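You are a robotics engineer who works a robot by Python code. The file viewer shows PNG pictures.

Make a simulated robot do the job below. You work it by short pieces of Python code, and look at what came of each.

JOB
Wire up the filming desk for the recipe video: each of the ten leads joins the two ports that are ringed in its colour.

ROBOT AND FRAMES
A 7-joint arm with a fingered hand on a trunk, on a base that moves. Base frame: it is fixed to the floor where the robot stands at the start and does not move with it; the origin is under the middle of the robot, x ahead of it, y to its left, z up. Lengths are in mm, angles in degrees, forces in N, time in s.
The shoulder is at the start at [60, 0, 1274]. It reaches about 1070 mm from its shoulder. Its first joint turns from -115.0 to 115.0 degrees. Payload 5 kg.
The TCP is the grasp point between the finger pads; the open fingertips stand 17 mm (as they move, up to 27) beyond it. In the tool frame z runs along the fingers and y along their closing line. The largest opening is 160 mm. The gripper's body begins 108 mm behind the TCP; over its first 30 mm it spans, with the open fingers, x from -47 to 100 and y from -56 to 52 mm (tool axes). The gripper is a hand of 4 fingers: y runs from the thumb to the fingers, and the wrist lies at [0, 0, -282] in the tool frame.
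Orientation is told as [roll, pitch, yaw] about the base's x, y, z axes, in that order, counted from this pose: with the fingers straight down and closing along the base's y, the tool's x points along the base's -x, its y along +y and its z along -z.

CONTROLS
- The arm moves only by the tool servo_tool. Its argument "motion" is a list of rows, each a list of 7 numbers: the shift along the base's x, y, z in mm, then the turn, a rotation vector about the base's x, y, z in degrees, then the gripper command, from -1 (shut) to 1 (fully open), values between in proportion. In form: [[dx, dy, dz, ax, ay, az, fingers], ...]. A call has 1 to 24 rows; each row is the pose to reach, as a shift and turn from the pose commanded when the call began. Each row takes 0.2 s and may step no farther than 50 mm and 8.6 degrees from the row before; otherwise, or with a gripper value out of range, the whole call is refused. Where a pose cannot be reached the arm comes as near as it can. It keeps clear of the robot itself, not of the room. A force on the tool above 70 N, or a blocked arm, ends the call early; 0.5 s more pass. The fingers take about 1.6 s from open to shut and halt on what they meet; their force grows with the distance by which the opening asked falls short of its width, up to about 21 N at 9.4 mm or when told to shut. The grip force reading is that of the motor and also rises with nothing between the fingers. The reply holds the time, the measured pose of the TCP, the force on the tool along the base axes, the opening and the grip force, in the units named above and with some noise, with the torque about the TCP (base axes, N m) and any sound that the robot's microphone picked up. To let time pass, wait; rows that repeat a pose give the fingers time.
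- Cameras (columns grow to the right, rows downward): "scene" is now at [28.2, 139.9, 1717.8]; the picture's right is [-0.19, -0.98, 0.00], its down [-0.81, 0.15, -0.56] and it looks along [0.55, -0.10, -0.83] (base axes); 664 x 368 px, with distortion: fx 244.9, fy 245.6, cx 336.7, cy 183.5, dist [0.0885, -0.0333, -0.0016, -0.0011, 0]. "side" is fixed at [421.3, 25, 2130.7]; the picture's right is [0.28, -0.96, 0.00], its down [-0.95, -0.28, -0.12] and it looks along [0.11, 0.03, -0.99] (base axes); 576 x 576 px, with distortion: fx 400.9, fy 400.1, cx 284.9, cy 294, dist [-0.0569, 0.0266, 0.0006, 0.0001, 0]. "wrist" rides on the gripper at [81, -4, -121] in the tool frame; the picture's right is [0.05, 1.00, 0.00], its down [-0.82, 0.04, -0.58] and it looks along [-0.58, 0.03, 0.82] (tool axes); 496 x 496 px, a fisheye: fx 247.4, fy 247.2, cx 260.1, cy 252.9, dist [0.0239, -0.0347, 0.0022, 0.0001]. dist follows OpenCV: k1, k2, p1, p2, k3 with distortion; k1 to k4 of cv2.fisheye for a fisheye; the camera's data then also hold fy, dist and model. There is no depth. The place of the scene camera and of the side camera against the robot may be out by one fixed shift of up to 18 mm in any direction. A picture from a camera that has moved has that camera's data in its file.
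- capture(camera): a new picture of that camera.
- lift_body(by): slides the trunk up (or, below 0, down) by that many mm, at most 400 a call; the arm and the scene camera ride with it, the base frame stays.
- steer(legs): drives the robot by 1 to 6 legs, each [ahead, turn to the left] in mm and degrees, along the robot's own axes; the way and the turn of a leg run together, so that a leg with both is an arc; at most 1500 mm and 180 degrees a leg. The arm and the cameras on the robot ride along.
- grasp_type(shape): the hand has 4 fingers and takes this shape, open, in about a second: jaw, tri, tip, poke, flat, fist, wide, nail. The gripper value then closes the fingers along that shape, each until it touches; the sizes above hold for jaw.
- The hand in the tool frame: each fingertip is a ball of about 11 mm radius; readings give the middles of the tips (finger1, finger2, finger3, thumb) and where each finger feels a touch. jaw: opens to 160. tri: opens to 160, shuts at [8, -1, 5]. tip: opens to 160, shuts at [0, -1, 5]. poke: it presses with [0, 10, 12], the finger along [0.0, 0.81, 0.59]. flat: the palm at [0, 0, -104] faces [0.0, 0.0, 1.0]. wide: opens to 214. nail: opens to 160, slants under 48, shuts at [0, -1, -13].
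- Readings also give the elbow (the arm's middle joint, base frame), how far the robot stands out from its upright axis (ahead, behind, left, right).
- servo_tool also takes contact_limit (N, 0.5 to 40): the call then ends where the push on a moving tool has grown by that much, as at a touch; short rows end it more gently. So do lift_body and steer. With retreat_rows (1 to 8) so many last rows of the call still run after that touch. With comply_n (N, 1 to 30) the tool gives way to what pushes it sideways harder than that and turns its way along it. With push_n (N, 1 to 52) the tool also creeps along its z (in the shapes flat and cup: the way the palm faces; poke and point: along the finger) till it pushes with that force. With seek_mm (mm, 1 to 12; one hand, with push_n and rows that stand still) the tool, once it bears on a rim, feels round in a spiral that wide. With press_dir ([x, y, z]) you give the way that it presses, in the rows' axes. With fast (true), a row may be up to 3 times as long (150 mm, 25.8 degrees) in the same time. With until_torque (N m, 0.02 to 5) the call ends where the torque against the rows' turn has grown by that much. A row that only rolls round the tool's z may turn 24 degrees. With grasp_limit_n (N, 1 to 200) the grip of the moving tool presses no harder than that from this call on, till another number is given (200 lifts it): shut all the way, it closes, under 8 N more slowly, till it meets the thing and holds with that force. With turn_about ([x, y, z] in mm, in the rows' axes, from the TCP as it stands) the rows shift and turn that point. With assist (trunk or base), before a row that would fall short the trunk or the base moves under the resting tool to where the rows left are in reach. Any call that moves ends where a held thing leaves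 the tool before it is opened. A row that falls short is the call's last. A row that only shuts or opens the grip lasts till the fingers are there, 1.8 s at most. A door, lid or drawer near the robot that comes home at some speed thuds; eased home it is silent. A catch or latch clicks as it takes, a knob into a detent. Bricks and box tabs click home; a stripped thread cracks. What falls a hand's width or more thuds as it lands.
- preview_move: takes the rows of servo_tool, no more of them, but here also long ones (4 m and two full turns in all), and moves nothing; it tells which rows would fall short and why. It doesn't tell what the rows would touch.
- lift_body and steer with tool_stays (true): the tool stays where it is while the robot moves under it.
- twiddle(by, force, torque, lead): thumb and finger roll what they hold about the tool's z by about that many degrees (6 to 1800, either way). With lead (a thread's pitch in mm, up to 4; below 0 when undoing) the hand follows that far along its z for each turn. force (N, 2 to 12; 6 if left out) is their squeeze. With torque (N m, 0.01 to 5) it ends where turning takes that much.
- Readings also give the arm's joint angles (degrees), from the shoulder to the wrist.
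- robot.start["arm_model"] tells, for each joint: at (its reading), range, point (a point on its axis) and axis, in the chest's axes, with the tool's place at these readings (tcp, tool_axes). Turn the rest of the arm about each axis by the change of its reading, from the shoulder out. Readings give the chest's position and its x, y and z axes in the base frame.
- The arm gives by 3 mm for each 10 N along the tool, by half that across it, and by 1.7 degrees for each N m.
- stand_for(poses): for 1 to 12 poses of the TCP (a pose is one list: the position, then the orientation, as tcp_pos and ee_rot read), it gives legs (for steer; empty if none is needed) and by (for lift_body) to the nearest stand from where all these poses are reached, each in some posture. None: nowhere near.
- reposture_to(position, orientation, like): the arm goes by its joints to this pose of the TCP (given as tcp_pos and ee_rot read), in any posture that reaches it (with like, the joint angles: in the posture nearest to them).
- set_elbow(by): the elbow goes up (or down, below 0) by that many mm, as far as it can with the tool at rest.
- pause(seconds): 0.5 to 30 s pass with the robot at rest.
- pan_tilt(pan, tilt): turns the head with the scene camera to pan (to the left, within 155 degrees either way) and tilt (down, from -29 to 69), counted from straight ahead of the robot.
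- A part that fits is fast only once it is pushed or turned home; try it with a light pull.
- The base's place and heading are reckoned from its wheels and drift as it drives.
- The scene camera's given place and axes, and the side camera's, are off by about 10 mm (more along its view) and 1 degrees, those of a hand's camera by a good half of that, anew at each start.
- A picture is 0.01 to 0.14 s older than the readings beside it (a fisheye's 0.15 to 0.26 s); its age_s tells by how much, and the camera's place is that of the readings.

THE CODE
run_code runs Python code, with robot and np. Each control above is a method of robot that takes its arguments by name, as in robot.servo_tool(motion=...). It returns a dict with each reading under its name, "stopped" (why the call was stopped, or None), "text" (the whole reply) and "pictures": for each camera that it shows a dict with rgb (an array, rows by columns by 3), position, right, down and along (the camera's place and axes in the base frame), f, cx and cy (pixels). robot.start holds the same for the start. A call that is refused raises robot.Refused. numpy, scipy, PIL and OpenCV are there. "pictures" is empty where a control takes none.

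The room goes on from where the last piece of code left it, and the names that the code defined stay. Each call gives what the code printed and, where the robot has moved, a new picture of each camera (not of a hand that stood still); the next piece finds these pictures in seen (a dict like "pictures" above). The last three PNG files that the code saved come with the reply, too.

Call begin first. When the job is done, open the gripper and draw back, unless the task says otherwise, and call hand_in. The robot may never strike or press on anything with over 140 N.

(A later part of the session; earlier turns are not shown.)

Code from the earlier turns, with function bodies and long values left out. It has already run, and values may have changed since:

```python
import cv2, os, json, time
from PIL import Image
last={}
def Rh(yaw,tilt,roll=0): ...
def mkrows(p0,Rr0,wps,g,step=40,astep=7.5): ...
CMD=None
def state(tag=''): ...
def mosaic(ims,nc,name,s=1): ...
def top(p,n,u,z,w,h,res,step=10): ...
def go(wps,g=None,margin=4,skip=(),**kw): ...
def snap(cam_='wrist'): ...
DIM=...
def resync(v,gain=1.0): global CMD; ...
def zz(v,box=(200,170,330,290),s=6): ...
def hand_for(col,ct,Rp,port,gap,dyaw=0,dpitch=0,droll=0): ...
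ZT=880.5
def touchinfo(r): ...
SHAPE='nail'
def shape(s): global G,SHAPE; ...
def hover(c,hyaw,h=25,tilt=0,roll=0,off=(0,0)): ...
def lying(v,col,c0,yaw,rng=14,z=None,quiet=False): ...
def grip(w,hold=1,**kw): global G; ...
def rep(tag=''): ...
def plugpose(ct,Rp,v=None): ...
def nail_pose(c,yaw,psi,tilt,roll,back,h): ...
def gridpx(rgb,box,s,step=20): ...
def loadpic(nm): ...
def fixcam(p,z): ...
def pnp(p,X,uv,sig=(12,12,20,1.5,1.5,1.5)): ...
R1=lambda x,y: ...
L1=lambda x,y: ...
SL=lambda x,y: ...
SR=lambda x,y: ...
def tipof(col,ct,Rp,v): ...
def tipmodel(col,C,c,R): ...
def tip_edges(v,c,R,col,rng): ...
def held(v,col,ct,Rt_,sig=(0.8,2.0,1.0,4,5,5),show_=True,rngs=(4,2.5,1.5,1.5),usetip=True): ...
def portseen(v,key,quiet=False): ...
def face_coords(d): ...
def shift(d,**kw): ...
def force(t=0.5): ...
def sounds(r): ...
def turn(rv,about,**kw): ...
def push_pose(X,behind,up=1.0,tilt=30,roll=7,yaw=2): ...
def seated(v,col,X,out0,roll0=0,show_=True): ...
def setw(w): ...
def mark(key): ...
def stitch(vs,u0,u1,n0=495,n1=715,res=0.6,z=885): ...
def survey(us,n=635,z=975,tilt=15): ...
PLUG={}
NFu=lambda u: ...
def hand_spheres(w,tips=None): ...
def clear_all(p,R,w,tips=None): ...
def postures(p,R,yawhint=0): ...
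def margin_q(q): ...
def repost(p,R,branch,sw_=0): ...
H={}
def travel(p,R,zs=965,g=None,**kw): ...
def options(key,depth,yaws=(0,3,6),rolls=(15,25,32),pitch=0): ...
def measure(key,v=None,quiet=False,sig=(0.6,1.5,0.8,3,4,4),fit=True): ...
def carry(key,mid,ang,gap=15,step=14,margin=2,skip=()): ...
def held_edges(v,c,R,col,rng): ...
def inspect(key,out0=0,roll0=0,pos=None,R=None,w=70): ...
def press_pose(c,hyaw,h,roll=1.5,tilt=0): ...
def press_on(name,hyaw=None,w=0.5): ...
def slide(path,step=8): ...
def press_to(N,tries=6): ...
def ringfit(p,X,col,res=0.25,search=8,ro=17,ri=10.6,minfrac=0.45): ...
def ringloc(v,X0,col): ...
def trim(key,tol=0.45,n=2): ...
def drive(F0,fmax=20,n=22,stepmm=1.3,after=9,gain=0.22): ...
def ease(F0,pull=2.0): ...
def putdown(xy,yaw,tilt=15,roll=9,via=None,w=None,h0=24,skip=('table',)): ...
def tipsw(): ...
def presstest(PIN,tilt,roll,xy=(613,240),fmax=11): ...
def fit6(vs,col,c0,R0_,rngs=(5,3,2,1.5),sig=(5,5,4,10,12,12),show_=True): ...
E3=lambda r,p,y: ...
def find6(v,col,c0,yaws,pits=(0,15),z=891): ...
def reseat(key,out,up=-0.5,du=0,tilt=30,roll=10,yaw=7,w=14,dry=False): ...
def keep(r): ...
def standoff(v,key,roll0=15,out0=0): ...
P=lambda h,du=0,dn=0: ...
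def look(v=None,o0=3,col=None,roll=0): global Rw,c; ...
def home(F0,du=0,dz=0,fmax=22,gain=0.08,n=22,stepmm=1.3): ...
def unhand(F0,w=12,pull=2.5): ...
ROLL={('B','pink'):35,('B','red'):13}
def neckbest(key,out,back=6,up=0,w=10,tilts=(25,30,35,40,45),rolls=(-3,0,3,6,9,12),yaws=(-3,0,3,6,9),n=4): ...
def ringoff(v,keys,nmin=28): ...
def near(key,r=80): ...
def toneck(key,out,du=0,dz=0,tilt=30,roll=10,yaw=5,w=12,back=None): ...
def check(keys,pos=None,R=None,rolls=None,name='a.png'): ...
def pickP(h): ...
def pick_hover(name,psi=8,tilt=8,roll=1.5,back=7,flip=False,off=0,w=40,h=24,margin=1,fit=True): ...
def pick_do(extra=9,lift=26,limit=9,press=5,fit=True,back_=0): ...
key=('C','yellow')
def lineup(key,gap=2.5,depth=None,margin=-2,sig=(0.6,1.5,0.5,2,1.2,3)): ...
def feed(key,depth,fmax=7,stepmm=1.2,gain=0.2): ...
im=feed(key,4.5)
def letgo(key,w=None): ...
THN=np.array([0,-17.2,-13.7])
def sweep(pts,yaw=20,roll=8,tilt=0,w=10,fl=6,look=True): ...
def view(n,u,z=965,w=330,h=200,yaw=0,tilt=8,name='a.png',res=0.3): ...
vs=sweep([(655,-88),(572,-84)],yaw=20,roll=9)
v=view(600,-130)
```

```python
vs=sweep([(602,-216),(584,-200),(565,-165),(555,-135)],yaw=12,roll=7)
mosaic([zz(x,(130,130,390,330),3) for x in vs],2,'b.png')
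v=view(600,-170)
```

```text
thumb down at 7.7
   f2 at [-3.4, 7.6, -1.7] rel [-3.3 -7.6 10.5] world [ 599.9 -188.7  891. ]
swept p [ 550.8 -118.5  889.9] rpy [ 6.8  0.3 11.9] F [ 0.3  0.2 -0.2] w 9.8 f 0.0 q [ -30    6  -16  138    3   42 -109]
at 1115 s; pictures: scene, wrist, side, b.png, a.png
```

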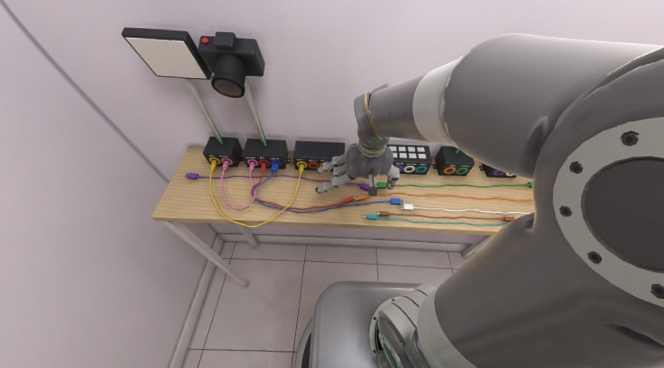

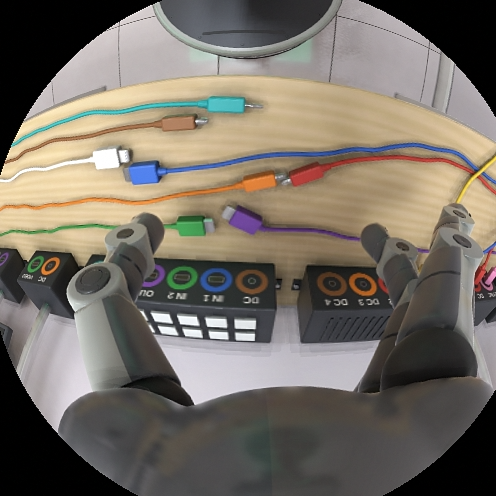

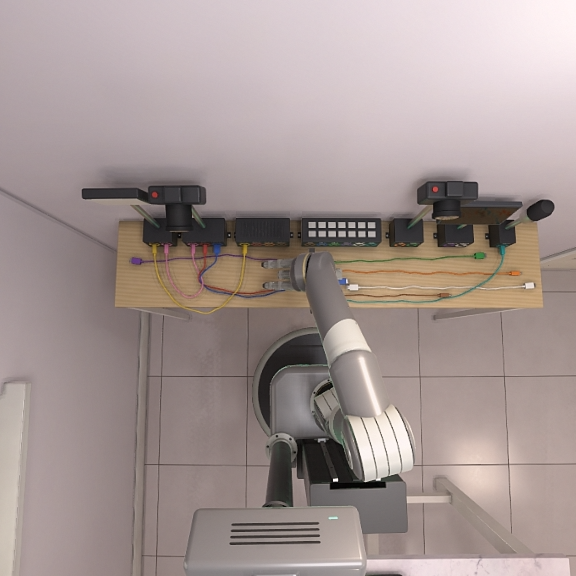

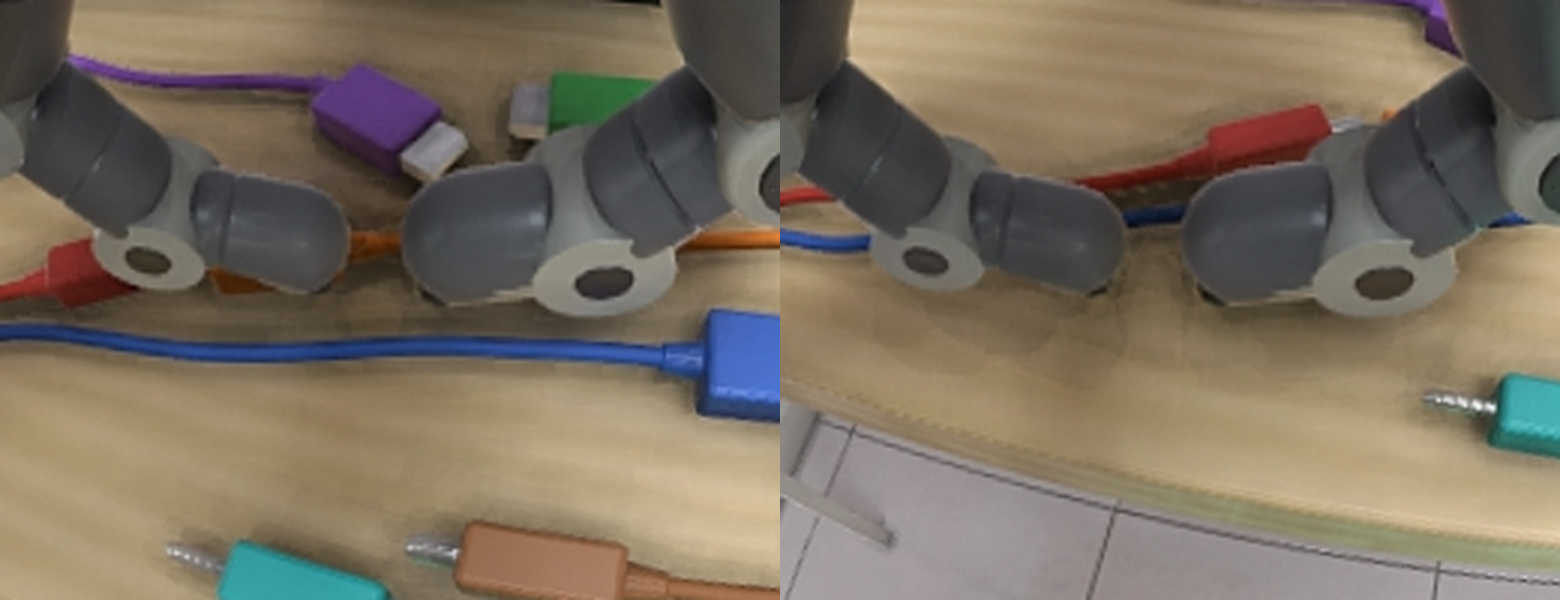

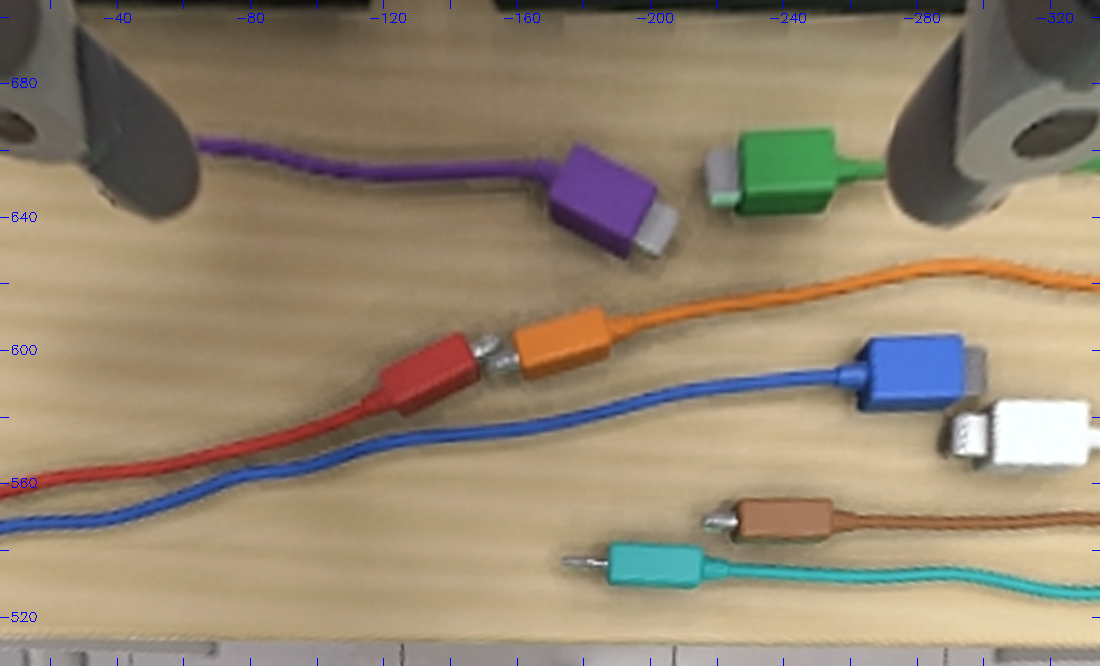

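```python
def sweep(pts,yaw=15,roll=16,tilt=0,w=60,fl=6,shp='tip',hmax=4.5):
    "push things along the desk with the thumb's tip"
    if SHAPE!=shp:
        if CMD[0][2]<955: go([(np.r_[min(CMD[0][0],630),CMD[0][1],965],CMD[1])])
        shape(shp)
    setw(w); TH=np.array(last['fingertips'][3]); R=Rh(yaw,tilt,roll); P=lambda xy,h:(np.array([xy[0],xy[1],ZT+12+h])-R@TH,R)
    travel(*P(pts[0],28),margin=1); v=snap(); resync(v,0.8)
    r=go([P(pts[0],8),P(pts[0],-3)],step=2,margin=None,contact_limit=2,quiet=True); v0=snap(); h=(v0['tcp']+v0['R']@TH)[2]-ZT-12; print('thumb down at',round(h,1)); touchinfo(r)
    if h>hmax: print('too high'); go([P(pts[0],35)],margin=None); return v0,v0
    F=force(); z=CMD[0][2]+0.3+max(0,F[2])*0.3
    wp=[(np.r_[P(xy,0)[0][:2],z],R) for xy in pts]
    for p_,R_ in mkrows(*wp[0],wp,0,8,3):
        cl={k:x for k,x in clear_all(p_,R_,w).items() if k[1]!='table'}
        if cl and min(cl.values())<1: raise RuntimeError(f'{cl} at {p_}')
    r=go(wp,step=5,margin=None,contact_limit=fl); v1=snap(); state('swept')
    go([(CMD[0]+[0,0,35],R)],step=8,margin=None,check=False); return v0,v1
vs=sweep([(602,-214),(584,-200),(565,-168),(553,-135)],yaw=12)
mosaic([zz(x,(110,130,370,330),3) for x in vs],2,'b.png')
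v=view(600,-170)
```

```text
thumb down at 2.1
swept p [545.7 -95.  910.9] rpy [16.   0.  12.3] F [ 0.1 -0.1  0. ] w 59.5 f 0.1 q [ -28    4  -16  138   14   48 -124]
at 1135 s; pictures: scene, wrist, side, b.png, a.png
```

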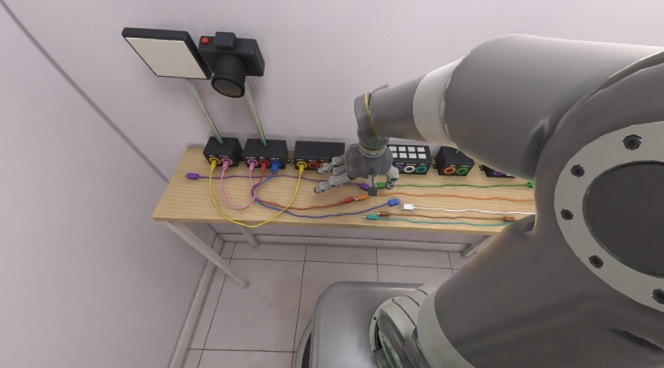

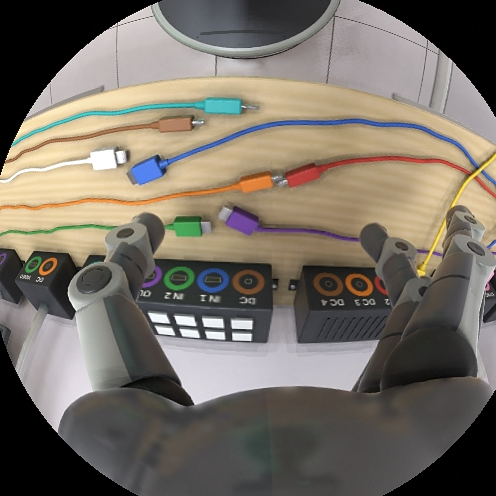

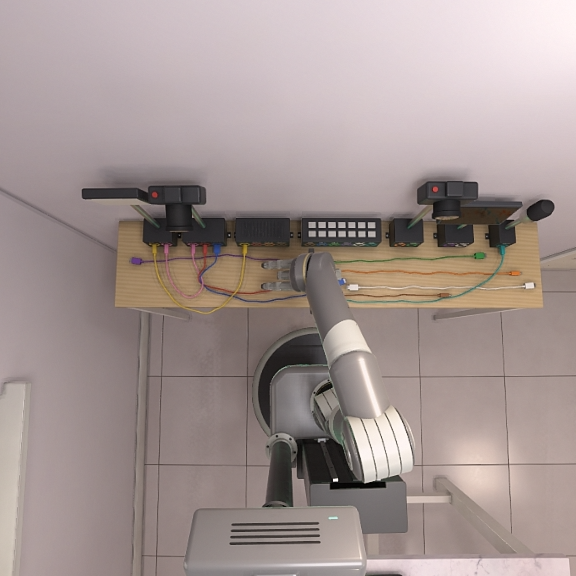

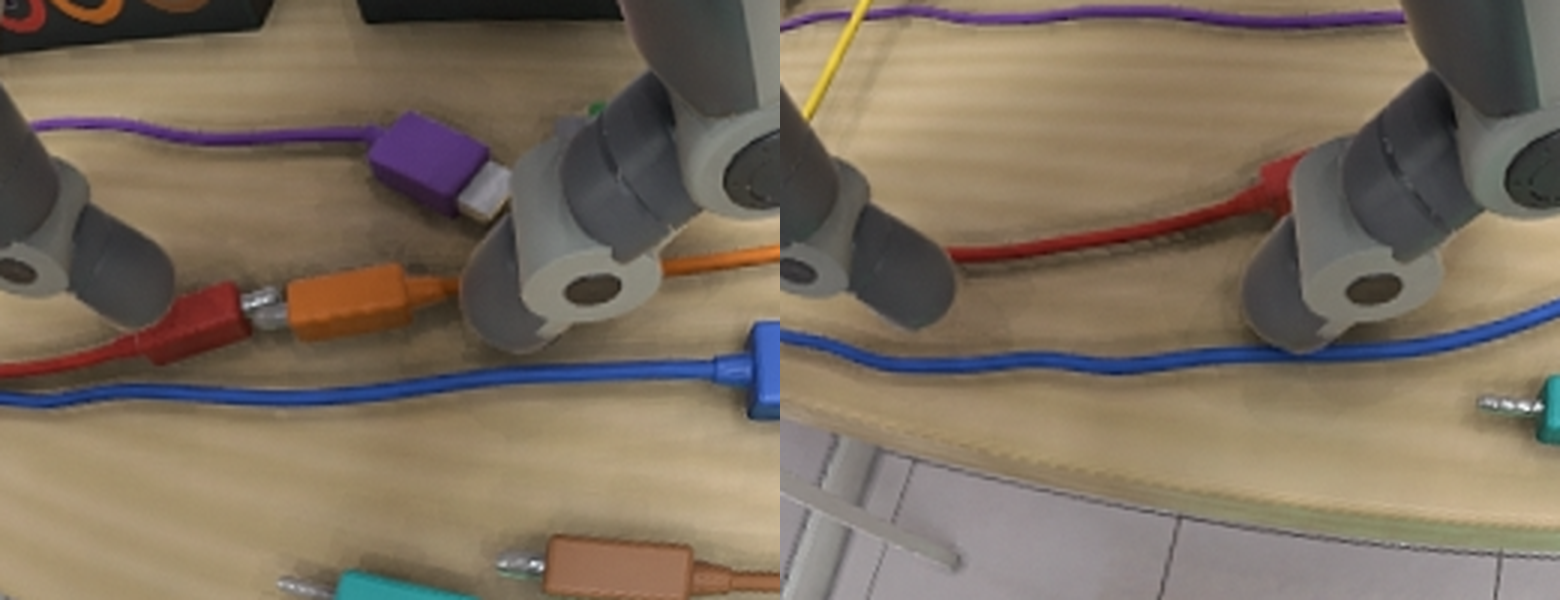

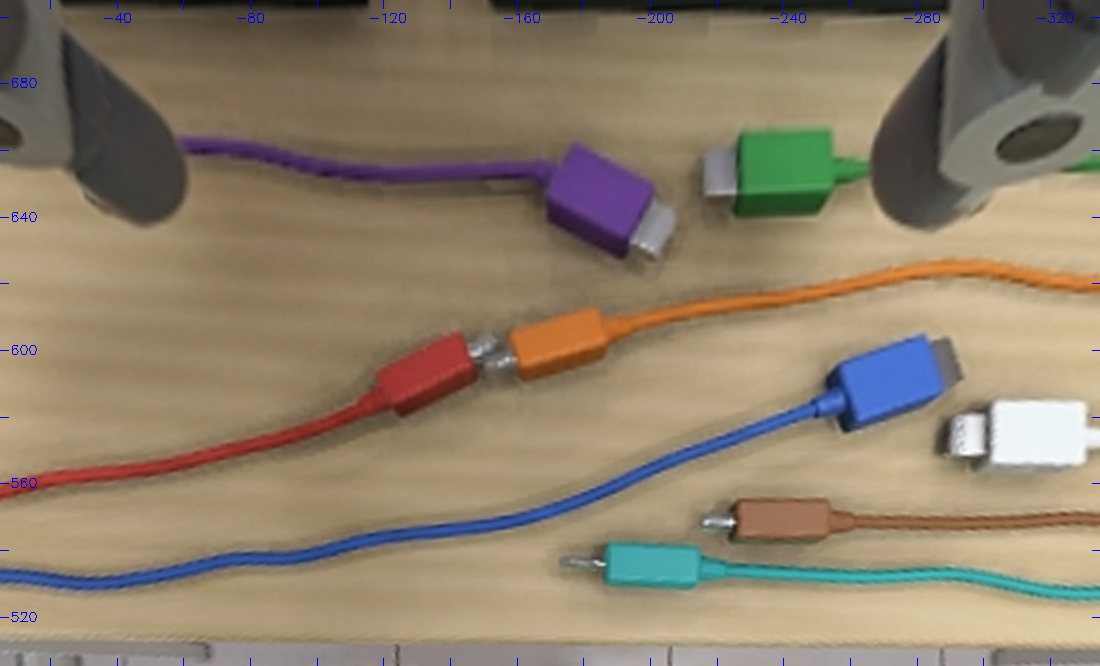

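```python
PLUG['red R']=(np.array([592.5,-133,886.3]),-63.); PLUG['orange L']=(np.array([602,-173,886.3]),110.); PLUG['blue R']=(np.array([590,-270,886.5]),-68.); PLUG['purple R']=(np.array([644,-186,886.5]),-120.)
v,ov=pick_hover('red R',psi=28,tilt=11,roll=2.5,back=6)
ims=pick_do(extra=8,lift=28); mosaic([cv2.resize(ov,(648,648))]+ims,3,'a.png',0.8)
key=('C','red'); options(key,9,yaws=(0,4),rolls=(24,28,32),pitch=-3)
```

```text
red lying at [ 590.7 -133.8  886.4] yaw -63.6 cover 0.82 n 45 med 0.24
hover p [ 592.9 -130.   903.4] rpy [  2.3 -11.1 -35.2] F [-0.1  0.3  0.4] w 39.6 f 0.1 q [-27   4  -4 138 -25  36 -27]
{('f3', 'C'): 8.6}
   th at [7.5, -15.6, -1.7] rel [ 7.1  9.1 12.9] world [ 576.  -136.9  880. ]
down: pinch height 11.8 off [-6.5  0.5  6. ]
lifted p [ 592.  -127.7  907.9] rpy [  2.4 -11.1 -35.7] F [-0.1  0.   0. ] w 7.0 f 9.4 q [-27   4  -4 138 -25  36 -27]
red held: d [-0.9  0.9 -0.5  2.1  0.8 -6.8] n 48 4 med 0.21 rpy [  1.2   0.5 -47.4] pinch [-5.  -0.7  6.1]
skew 12.2
roll 24 yaw 0 [ 25. -18.   6.] {('th', 'C'): -1.5, ('f3', 'B'): 0.2, ('f2', 'pCyellow'): 6.4, ('f2', 'rCyellow'): 10.1, ('th', 'table'): 11.3}
roll 24 yaw 4 [ 25. -18.  10.] {('th', 'C'): -6.4, ('f3', 'B'): 6.9, ('f2', 'pCyellow'): 8.3, ('th', 'table'): 11.3, ('f2', 'rCyellow'): 11.8}
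roll 28 yaw 0 [ 29. -19.   5.] {('th', 'C'): -1.6, ('f3', 'B'): 3.7, ('f2', 'pCyellow'): 8.3, ('th', 'table'): 8.5}
roll 28 yaw 4 [ 29. -19.   9.] {('th', 'C'): -6.7, ('th', 'table'): 8.5, ('f3', 'B'): 9.4, ('f2', 'pCyellow'): 10.3}
roll 32 yaw 0 [ 33. -19.   4.] {('th', 'C'): -1.8, ('th', 'table'): 5.7, ('f3', 'B'): 9.3, ('f2', 'pCyellow'): 10.2}
roll 32 yaw 4 [ 33. -19.   8.] {('th', 'C'): -7.0, ('th', 'table'): 5.7}
at 1153 s; pictures: scene, wrist, side, a.png
```

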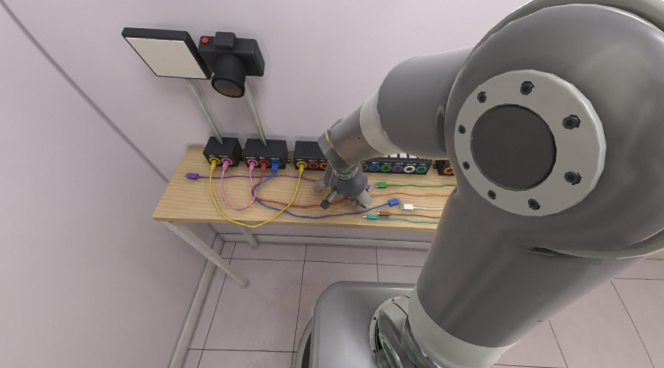

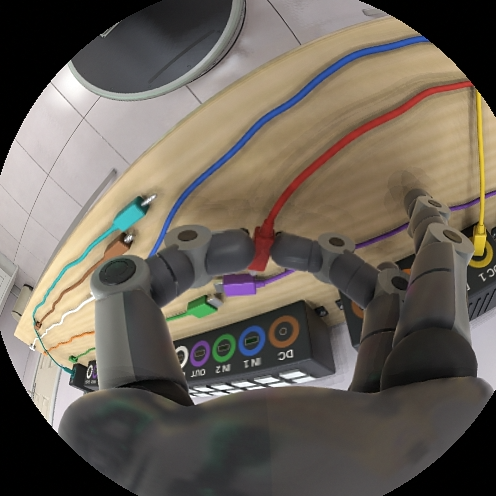

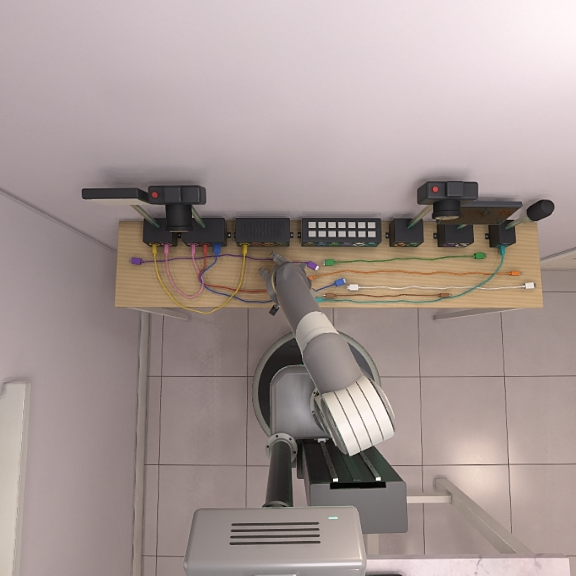

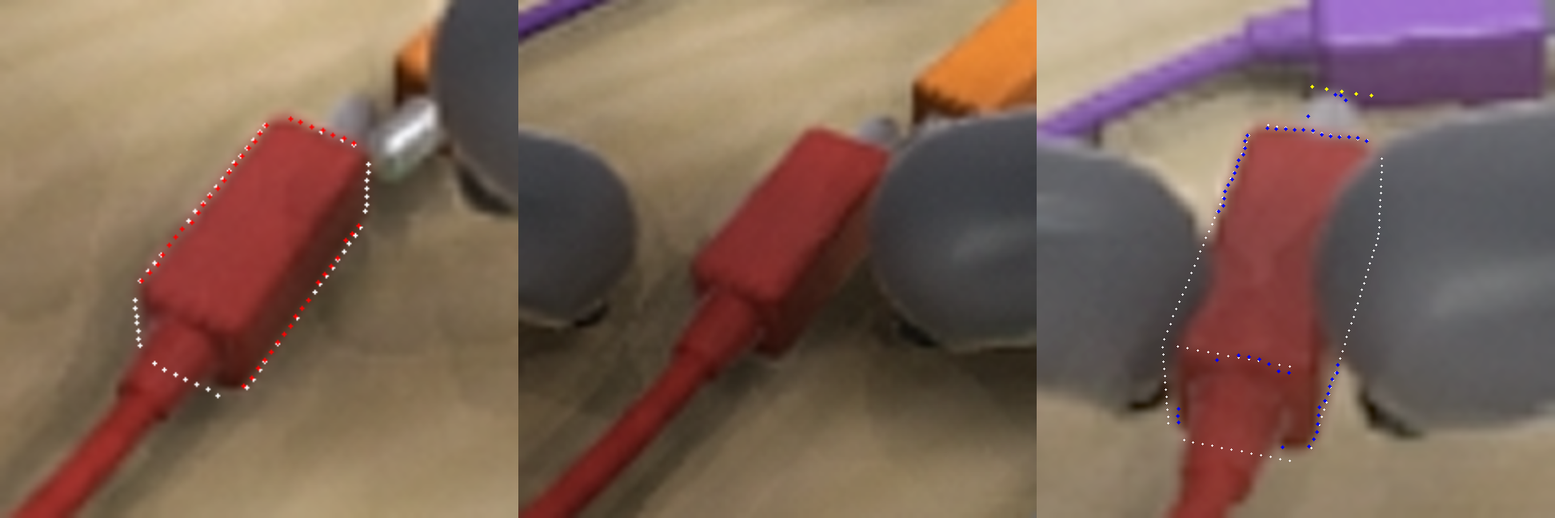

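```python
options(key,9,yaws=(-4,-3),rolls=(30,32),pitch=-2)
ang=dict(droll=31,dyaw=-3.5,dpitch=-2)
mid=[(np.array([598,-105,935.]),Rh(-25,12,8)),(np.array([622,-45,938.]),Rh(-8,15,24)),(np.array([642,-10,928.]),Rh(1,17,32))]
im=carry(key,mid,ang,gap=14,margin=1)
ims=lineup(key,margin=0); state()
mosaic([im,ims[1]],2,'a.png')
```

```text
roll 30 yaw -4 [ 31. -18.   0.] {('th', 'C'): 1.2, ('f3', 'B'): 2.8, ('th', 'table'): 7.5, ('f2', 'pCyellow'): 7.9, ('f2', 'rCyellow'): 11.8}
roll 30 yaw -3 [ 31. -18.   1.] {('th', 'C'): 0.5, ('f3', 'B'): 3.4, ('th', 'table'): 7.5, ('f2', 'pCyellow'): 8.3}
roll 32 yaw -4 [ 34. -18.  -0.] {('th', 'C'): 1.1, ('th', 'table'): 6.1, ('f3', 'B'): 6.3, ('f2', 'pCyellow'): 8.9, ('f2', 'C'): 12.0}
roll 32 yaw -3 [ 34. -18.   1.] {('th', 'C'): 0.4, ('th', 'table'): 6.1, ('f3', 'B'): 6.8, ('f2', 'pCyellow'): 9.3}
pre p [667.9  -7.7 902.9] rpy [ 32.2 -17.6   0.6] F [-0.2 -0.6 -0.1] w 6.7 f 9.2 q [ -18   15   -6  134   70   35 -162]
red held: d [-0.2  0.4 -0.4  0.8 -0.9  0.6] n 41 1 med 0.34 rpy [31.5 -2.8 -3.9] pinch [-4.8 -1.1  6.5]
ring [705.5 -14.  909.7] Xr [705.2 -14.2 909.8] n 53
tip-port [-12.8   0.5  -1.1]
red held: d [-0.  -0.  -0.   0.3 -0.1  0.1] n 41 1 med 0.34 rpy [31.8 -2.9 -3.8] pinch [-4.8 -1.1  6.6]
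ring [705.5 -14.  909.7] Xr [705.1 -14.2 909.9] n 53
tip-port [-12.8   0.6  -1. ]
at depth 9 [ 31. -17.   1.] {('th', 'C'): 1.2, ('f3', 'B'): 4.2, ('th', 'table'): 7.6, ('f2', 'pCyellow'): 10.3, ('f2', 'C'): 11.9}
red held: d [-0.  -0.9 -0.  -0.5 -0.3  3.6] n 45 0 med 0.25 rpy [30.4 -4.5 -0.9] pinch [-4.7 -0.2  6.6]
ring [705.5 -13.1 911.5] Xr [706.6 -12.5 910.9] n 34
tip-port [-2.7  1.4  0.1]
red held: d [-0.   0.  -0.   0.  -0.3  0.2] n 44 0 med 0.21 rpy [30.4 -5.  -1. ] pinch [-4.7 -0.3  6.6]
ring [705.5 -12.6 911.1] Xr [706.5 -12.1 910.6] n 35
tip-port [-3.5 -0.4  0.4]
 p [677.5  -7.5 904.3] rpy [ 31.4 -17.1   0.7] F [-0.1 -0.4  0.2] w 6.7 f 9.3 q [ -18   16   -6  132   66   35 -158]
at 1160 s; pictures: scene, wrist, side, a.png
```

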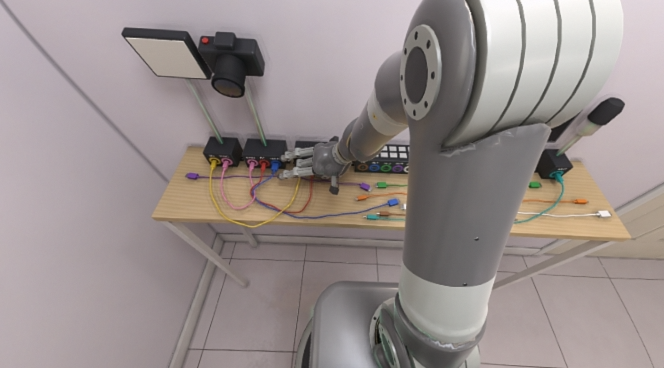

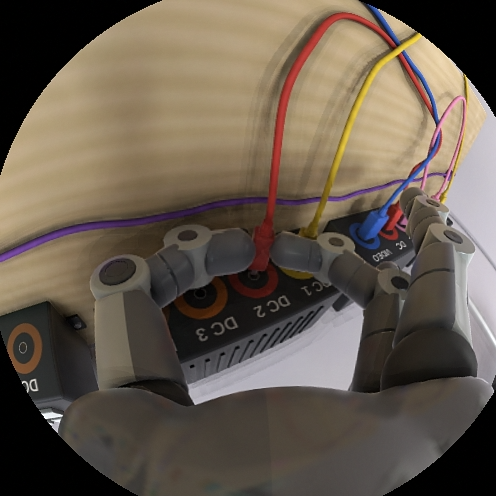

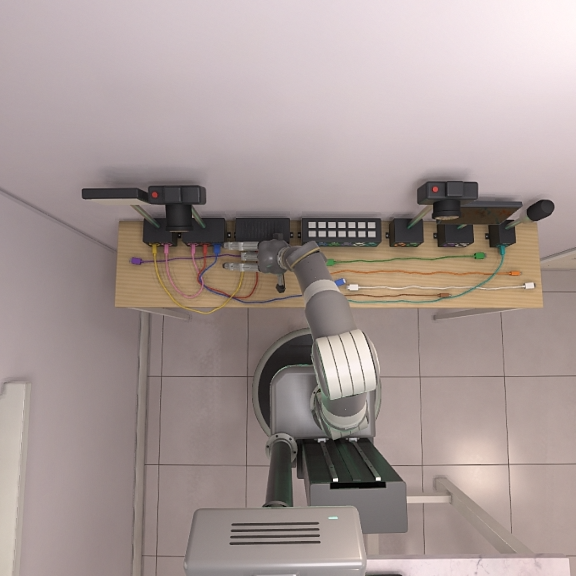

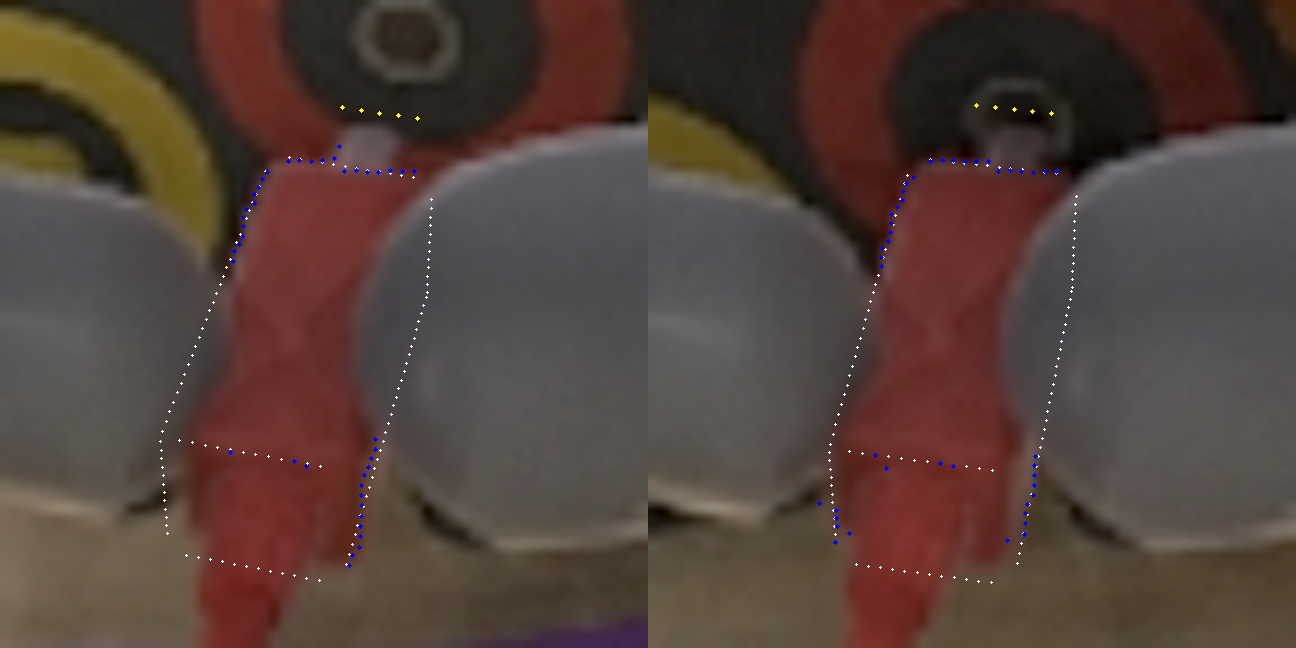

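```python
im=feed(key,4.5); mosaic([im],1,'b.png'); ok=False
if H['d']>2.2:
    grip(0,hold=1,grasp_limit_n=200); ok=home(H['F0'],gain=0.15,fmax=20); print(ok); rep()
if ok:
    ease(H['F0']); letgo(key); mark(key); ROLL[key]=30; v=check([('C','yellow'),key])
```

```text
-2.5:(-0.3,0.2,0.1) -1.6:(-1.2,-0.6,0.2) -1.2:(-2.8,-0.3,0.2) -0.0:(-2.9,-0.7,0.1) 0.6:(-4.2,-0.7,0.1) 1.4:(-5.0,-1.4,0.3) 2.4:(-5.6,-1.4,0.0) 3.2:(-6.4,-1.1,0.4) 3.3:(-8.9,-2.3,0.1)
red held: d [-0.7  0.8 -0.1 -1.3 -0.2  0.5] n 44 0 med 0.43 rpy [29.1 -5.4 -0.6] pinch [-3.8 -1.5  7.4]
ring not seen
tip-port [ 4.1 -1.3 -0.5]
1.2:(-10.9,-3.3,-0.5) 1.6:(-13.4,-3.4,-0.6) 1.5:(-14.8,-2.3,0.5) 1.2:(-17.5,-2.2,0.3) 6.2:(-12.0,-1.8,2.8) 6.2:(-14.0,-3.6,1.1) 6.3:(-15.7,-2.1,0.7) 6.5:(-20.5,-2.0,0.8)
False
 p [692.1 -11.2 902.9] rpy [ 31.6 -17.    0.4] F [-20.3  -1.9   0.8] w 6.1 f 21.1 q [ -18   18   -7  129   64   36 -157]
   tips [[29.8, 95.6, 3.8], [-0.4, 11.9, -12.5], [-30.5, 95.2, 4.1], [0.3, -16.2, -15.3]]
   f2 at [2.2, 5.2, -9.6] rel [ 2.6 -6.7  2.9] world [686.9 -11.8 912.7]
   th at [-0.5, -6.7, -11.2] rel [-0.8  9.5  4.1] world [690.9 -22.7 908.8]
at 1178 s; pictures: scene, wrist, side, b.png
```

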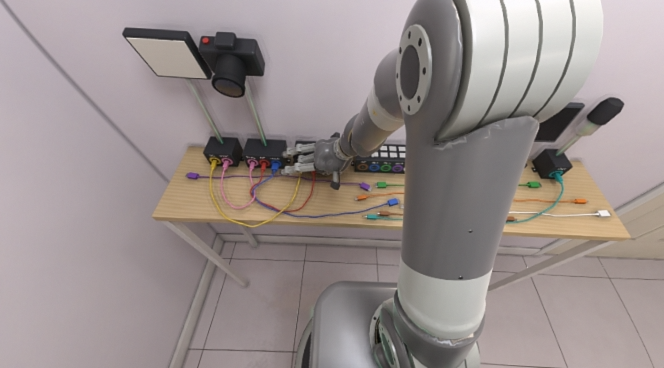

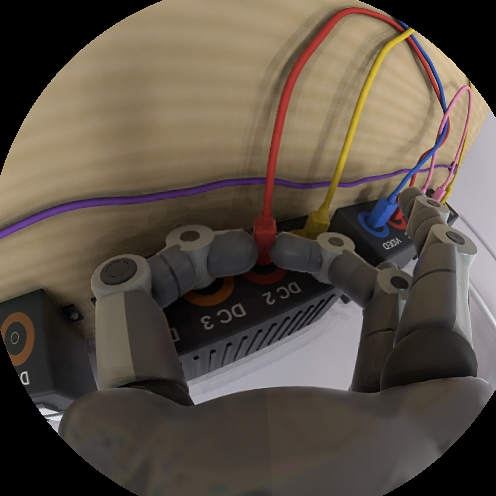

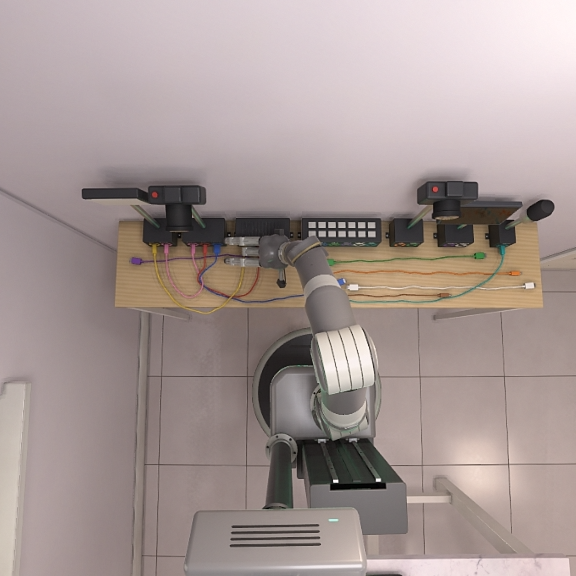

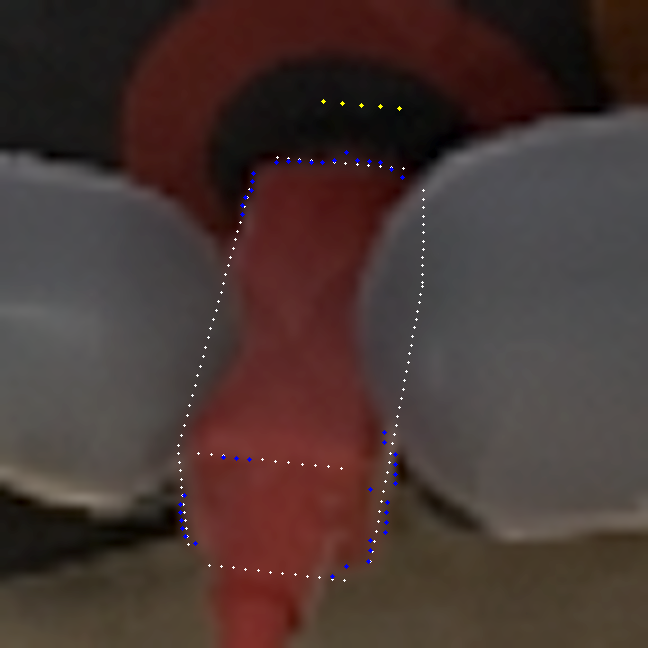

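```python
shift([-8.5,0,0],step=3); print((force()-H['F0']).round(1)); letgo(key); ROLL[key]=30
go([((635,-5,965),Rh(0,20,5))]); shape('tip'); v=check([('C','yellow'),key])
```

```text
[-2.9  0.4  1.5]
off p [673.7 -17.4 937.6] rpy [ 31.4 -17.    0.7] F [-0.  -0.2  0.4] w 19.4 f 0.0 q [ -18   11   -8  132   57   37 -150]
('C', 'yellow') ring [705.8  24.4 909.7] [703.6  24.  911.4] 56  yellow stands off 0.3 roll,pitch,yaw [34.  -2.3 -0.8] dy,dz [0.1 0. ] n 112
('C', 'red') ring [705.5 -13.7 909.7] [703.9 -13.7 911. ] 55  red stands off 3.7 roll,pitch,yaw [30.1 -2.6  3.8] dy,dz [-0.1  0.1] n 109
at 1189 s; pictures: scene, wrist, side, a.png
```

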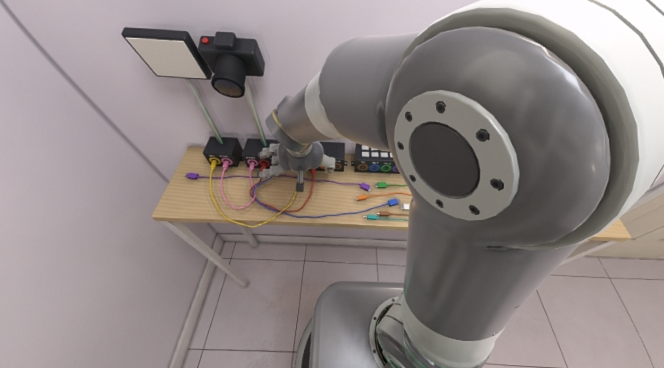

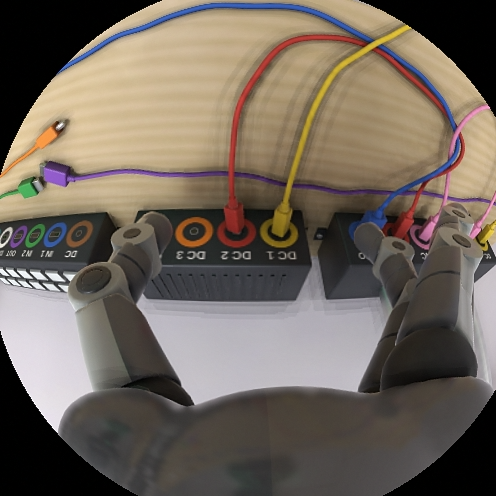

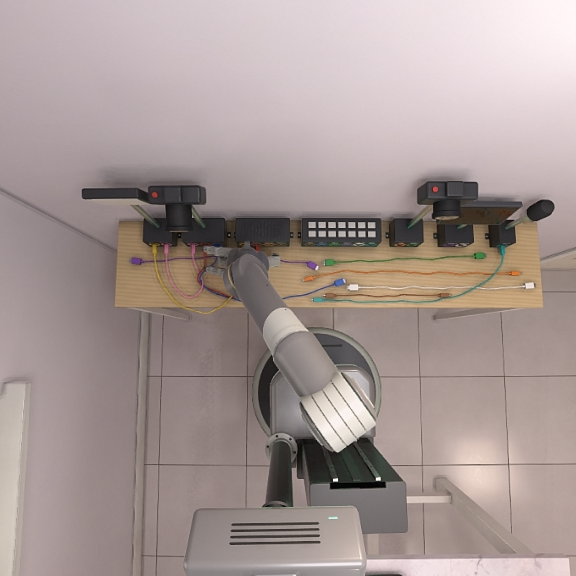

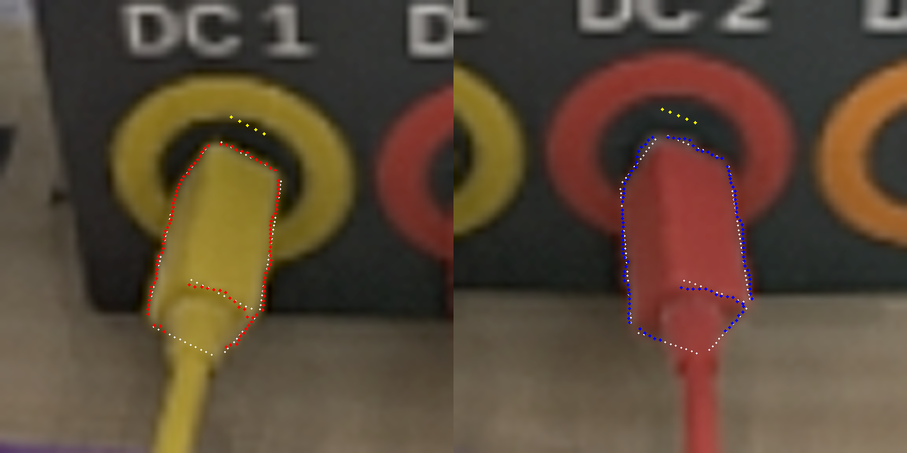

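```python
def pushhome(key,out,yawp=0,pitchp=-2,tilt=30,roll=10,yaw=5,w=12,fmax=22,keys=None,**kw):
    L=28+out+7; du=-L*np.sin(np.radians(yawp)); dz=L*np.sin(np.radians(pitchp))
    v0=toneck(key,out,du=du,dz=dz,tilt=tilt,roll=roll,yaw=yaw,w=w,**kw)
    F=force()
    if np.linalg.norm(F)>3.5: print('pressing on something',F.round(1)); mosaic([zz(v0,(200,195,330,300),5)],1,'b.png'); return False
    shift([1.0,0,0]); F0=force(); H['F0']=F0; grip(0,hold=2,grasp_limit_n=200); print('neck w',last['grip_width'],'F',(force()-F0).round(1))
    ok=home(F0,du=-du*0.7,dz=-dz*0.5,gain=0.08,fmax=fmax); v2=snap(); mosaic([zz(x,(200,195,330,300),4) for x in (v0,v2)],2,'b.png')
    if ok: unhand(F0); mark(key); check(keys or [key])
    return ok
res=neckbest(key,3.7,w=12,rolls=(8,12),yaws=(3,6),tilts=(30,),n=4)
print(pushhome(key,3.7,yawp=3.8,pitchp=-2.6,roll=12,yaw=5,keys=[('C','yellow'),key]))
```

```text
(6.5, 30, 12, 6, [(6.5, ('f2', 'rCyellow'), 's'), (9.2, ('f2', 'rCyellow'), 'h'), (9.3, ('f2', 'pCyellow'), 's')])
(5.7, 30, 12, 3, [(5.7, ('f2', 'rCyellow'), 's'), (8.2, ('f2', 'pCyellow'), 's'), (8.5, ('f2', 'rCyellow'), 'h')])
(5.4, 30, 8, 6, [(5.4, ('f2', 'rCyellow'), 's'), (7.6, ('f2', 'rCyellow'), 'h'), (8.4, ('f2', 'pCyellow'), 's')])
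(4.5, 30, 8, 3, [(4.5, ('f2', 'rCyellow'), 's'), (6.9, ('f2', 'rCyellow'), 'h'), (7.3, ('f2', 'pCyellow'), 's')])
rings 3 [-0.1 -0.6  1.3]
at neck p [664.6 -16.4 912.9] rpy [ 11.8 -30.2   4.6] F [ 0.1 -0.3 -0.2] w 12.7 f 0.1 q [-28   8  -1 139   1   1 -72]
neck w 6.8 F [-0.6 -1.8  0.1]
   >> heard: snap
heard: snap
0.2:(-2.2,-2.9,-0.4) 0.5:(-6.4,-3.0,-0.4) 0.0:(-8.7,-3.1,-0.3) 0.5:(-10.7,-3.3,-0.2) 2.7:(-8.2,-3.0,-0.3) 3.1:(-8.6,-2.5,-0.4)* 3.3:(-9.8,-2.5,-0.4) 3.5:(-12.4,-1.9,-0.1) 4.7:(-15.0,-1.1,-0.2)
pull 0.0:-2.1 -0.2:0.1 -0.2:-0.7 0.2:1.9 -0.2:3.3
('C', 'yellow') ring [705.8  24.  910.8] [705.   23.9 911.4] 57  yellow stands off 0.3 roll,pitch,yaw [33.6 -2.2 -1.3] dy,dz [ 0. -0.] n 112
('C', 'red') ring [705.5 -13.8 910.7] [704.8 -13.8 911.3] 56  red stands off 0.4 roll,pitch,yaw [20.1 -0.2  1. ] dy,dz [-0.1 -0. ] n 110
True
at 1226 s; pictures: scene, wrist, side, b.png, a.png
```

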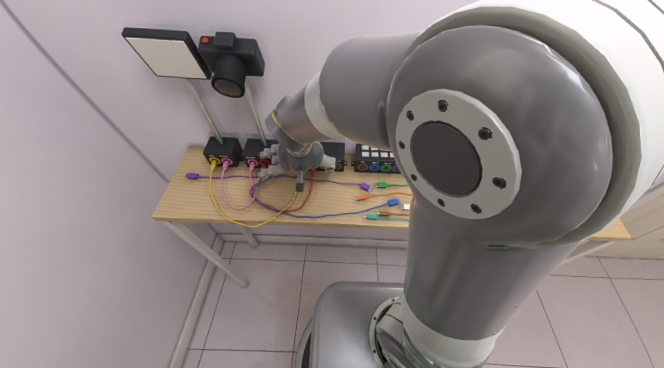

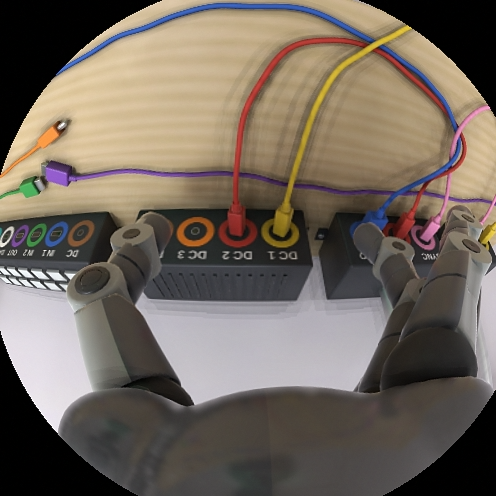

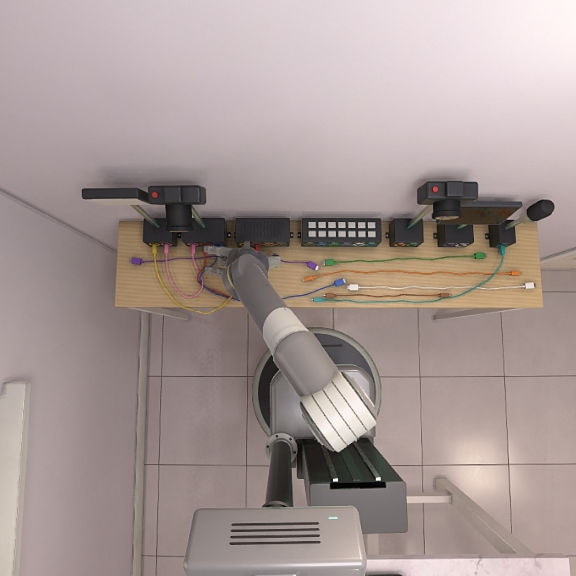

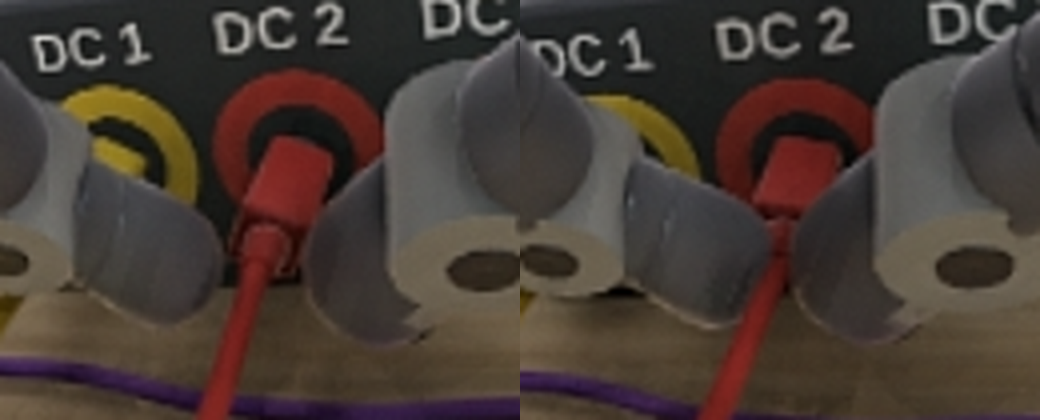

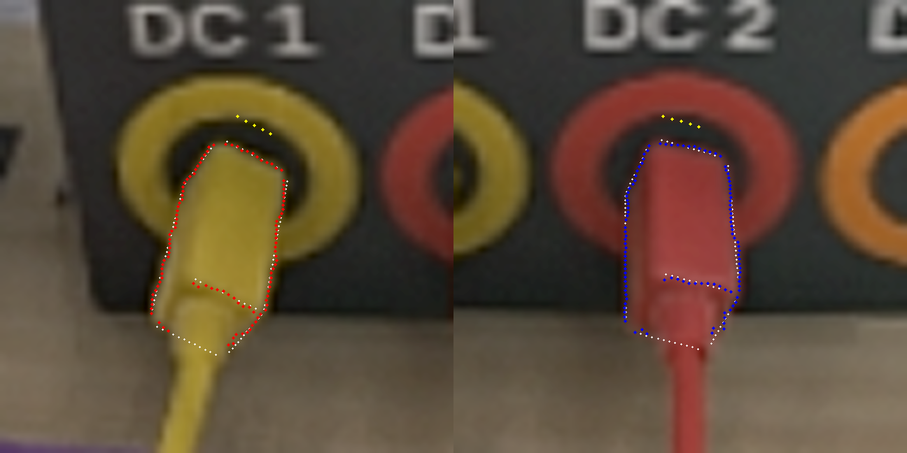

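```python
v=view(605,-150,z=968)
c,yaw,ov=lying(v,'orange',(600,-172),110); PLUG['orange L']=(c,yaw)
for y in (yaw+6,yaw-20):
    p,R=nail_pose(c,y,0,10,2,7,0); print(round(y),[(o[0],o[1],o[2].round(0).astype(int).tolist()) for o in postures(p,R)],clear_all(p,R,22))
p,R=np.array([675,-46,903.]),Rh(0,15,32); print([(o[0],o[1],o[2].round(0).astype(int).tolist()) for o in postures(p,R)])
```

```text
orange lying at [ 601.  -174.9  886.4] yaw 106.4 cover 0.72 n 40 med 0.43
112 [(-50, 1, [-47, 21, -50, 129, 19, 56, 116]), (-50, -1, [-47, 21, -50, 129, -131, -56, -34]), (-25, 1, [-25, 16, -25, 129, 8, 51, 128]), (-25, -1, [-25, 16, -25, 129, -144, -51, -25]), (0, 1, [-2, 14, 0, 129, 0, 49, 137]), (0, -1, [-2, 14, 0, 129, -154, -49, -17]), (25, 1, [21, 16, 25, 129, -9, 48, 146]), (25, -1, [21, 16, 25, 129, -164, -48, -8]), (50, 1, [43, 21, 50, 129, -23, 49, 159]), (50, -1, [43, 21, 50, 129, -178, -49, 5])] {('th', 'table'): -18.3, ('f2', 'table'): -16.5, ('f1', 'table'): 7.8}
86 [(-50, 1, [-47, 17, -50, 133, 23, 50, 141]), (-50, -1, [-47, 17, -50, 133, -131, -50, -12]), (-25, 1, [-25, 13, -25, 133, 13, 46, 152]), (-25, -1, [-25, 13, -25, 133, -143, -45, -4]), (0, 1, [-1, 12, 0, 133, 6, 43, 160]), (0, -1, [-1, 12, 0, 133, -152, -43, 3]), (25, 1, [22, 13, 25, 133, -3, 42, 169]), (25, -1, [22, 13, 25, 133, -161, -42, 11]), (50, 1, [45, 17, 50, 133, -16, 42, -179]), (50, -1, [45, 17, 50, 133, -174, -42, 23])] {('th', 'table'): -18.3, ('f2', 'table'): -16.5}
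[(-50, 1, [-52, 23, -50, 132, 66, 56, -169]), (-50, -1, [-52, 23, -50, 132, -84, -56, 41]), (-25, 1, [-29, 17, -25, 132, 63, 45, -163]), (-25, -1, [-29, 17, -25, 132, -94, -45, 41]), (0, 1, [-6, 16, 0, 132, 59, 38, -157]), (0, -1, [-6, 16, 0, 132, -102, -38, 42]), (25, 1, [17, 17, 25, 132, 53, 31, -149]), (25, -1, [17, 17, 25, 132, -111, -31, 46]), (50, 1, [39, 23, 50, 132, 36, 22, -132]), (50, -1, [39, 23, 50, 132, -132, -22, 59])]
at 1231 s; pictures: scene, wrist, side, a.png
```

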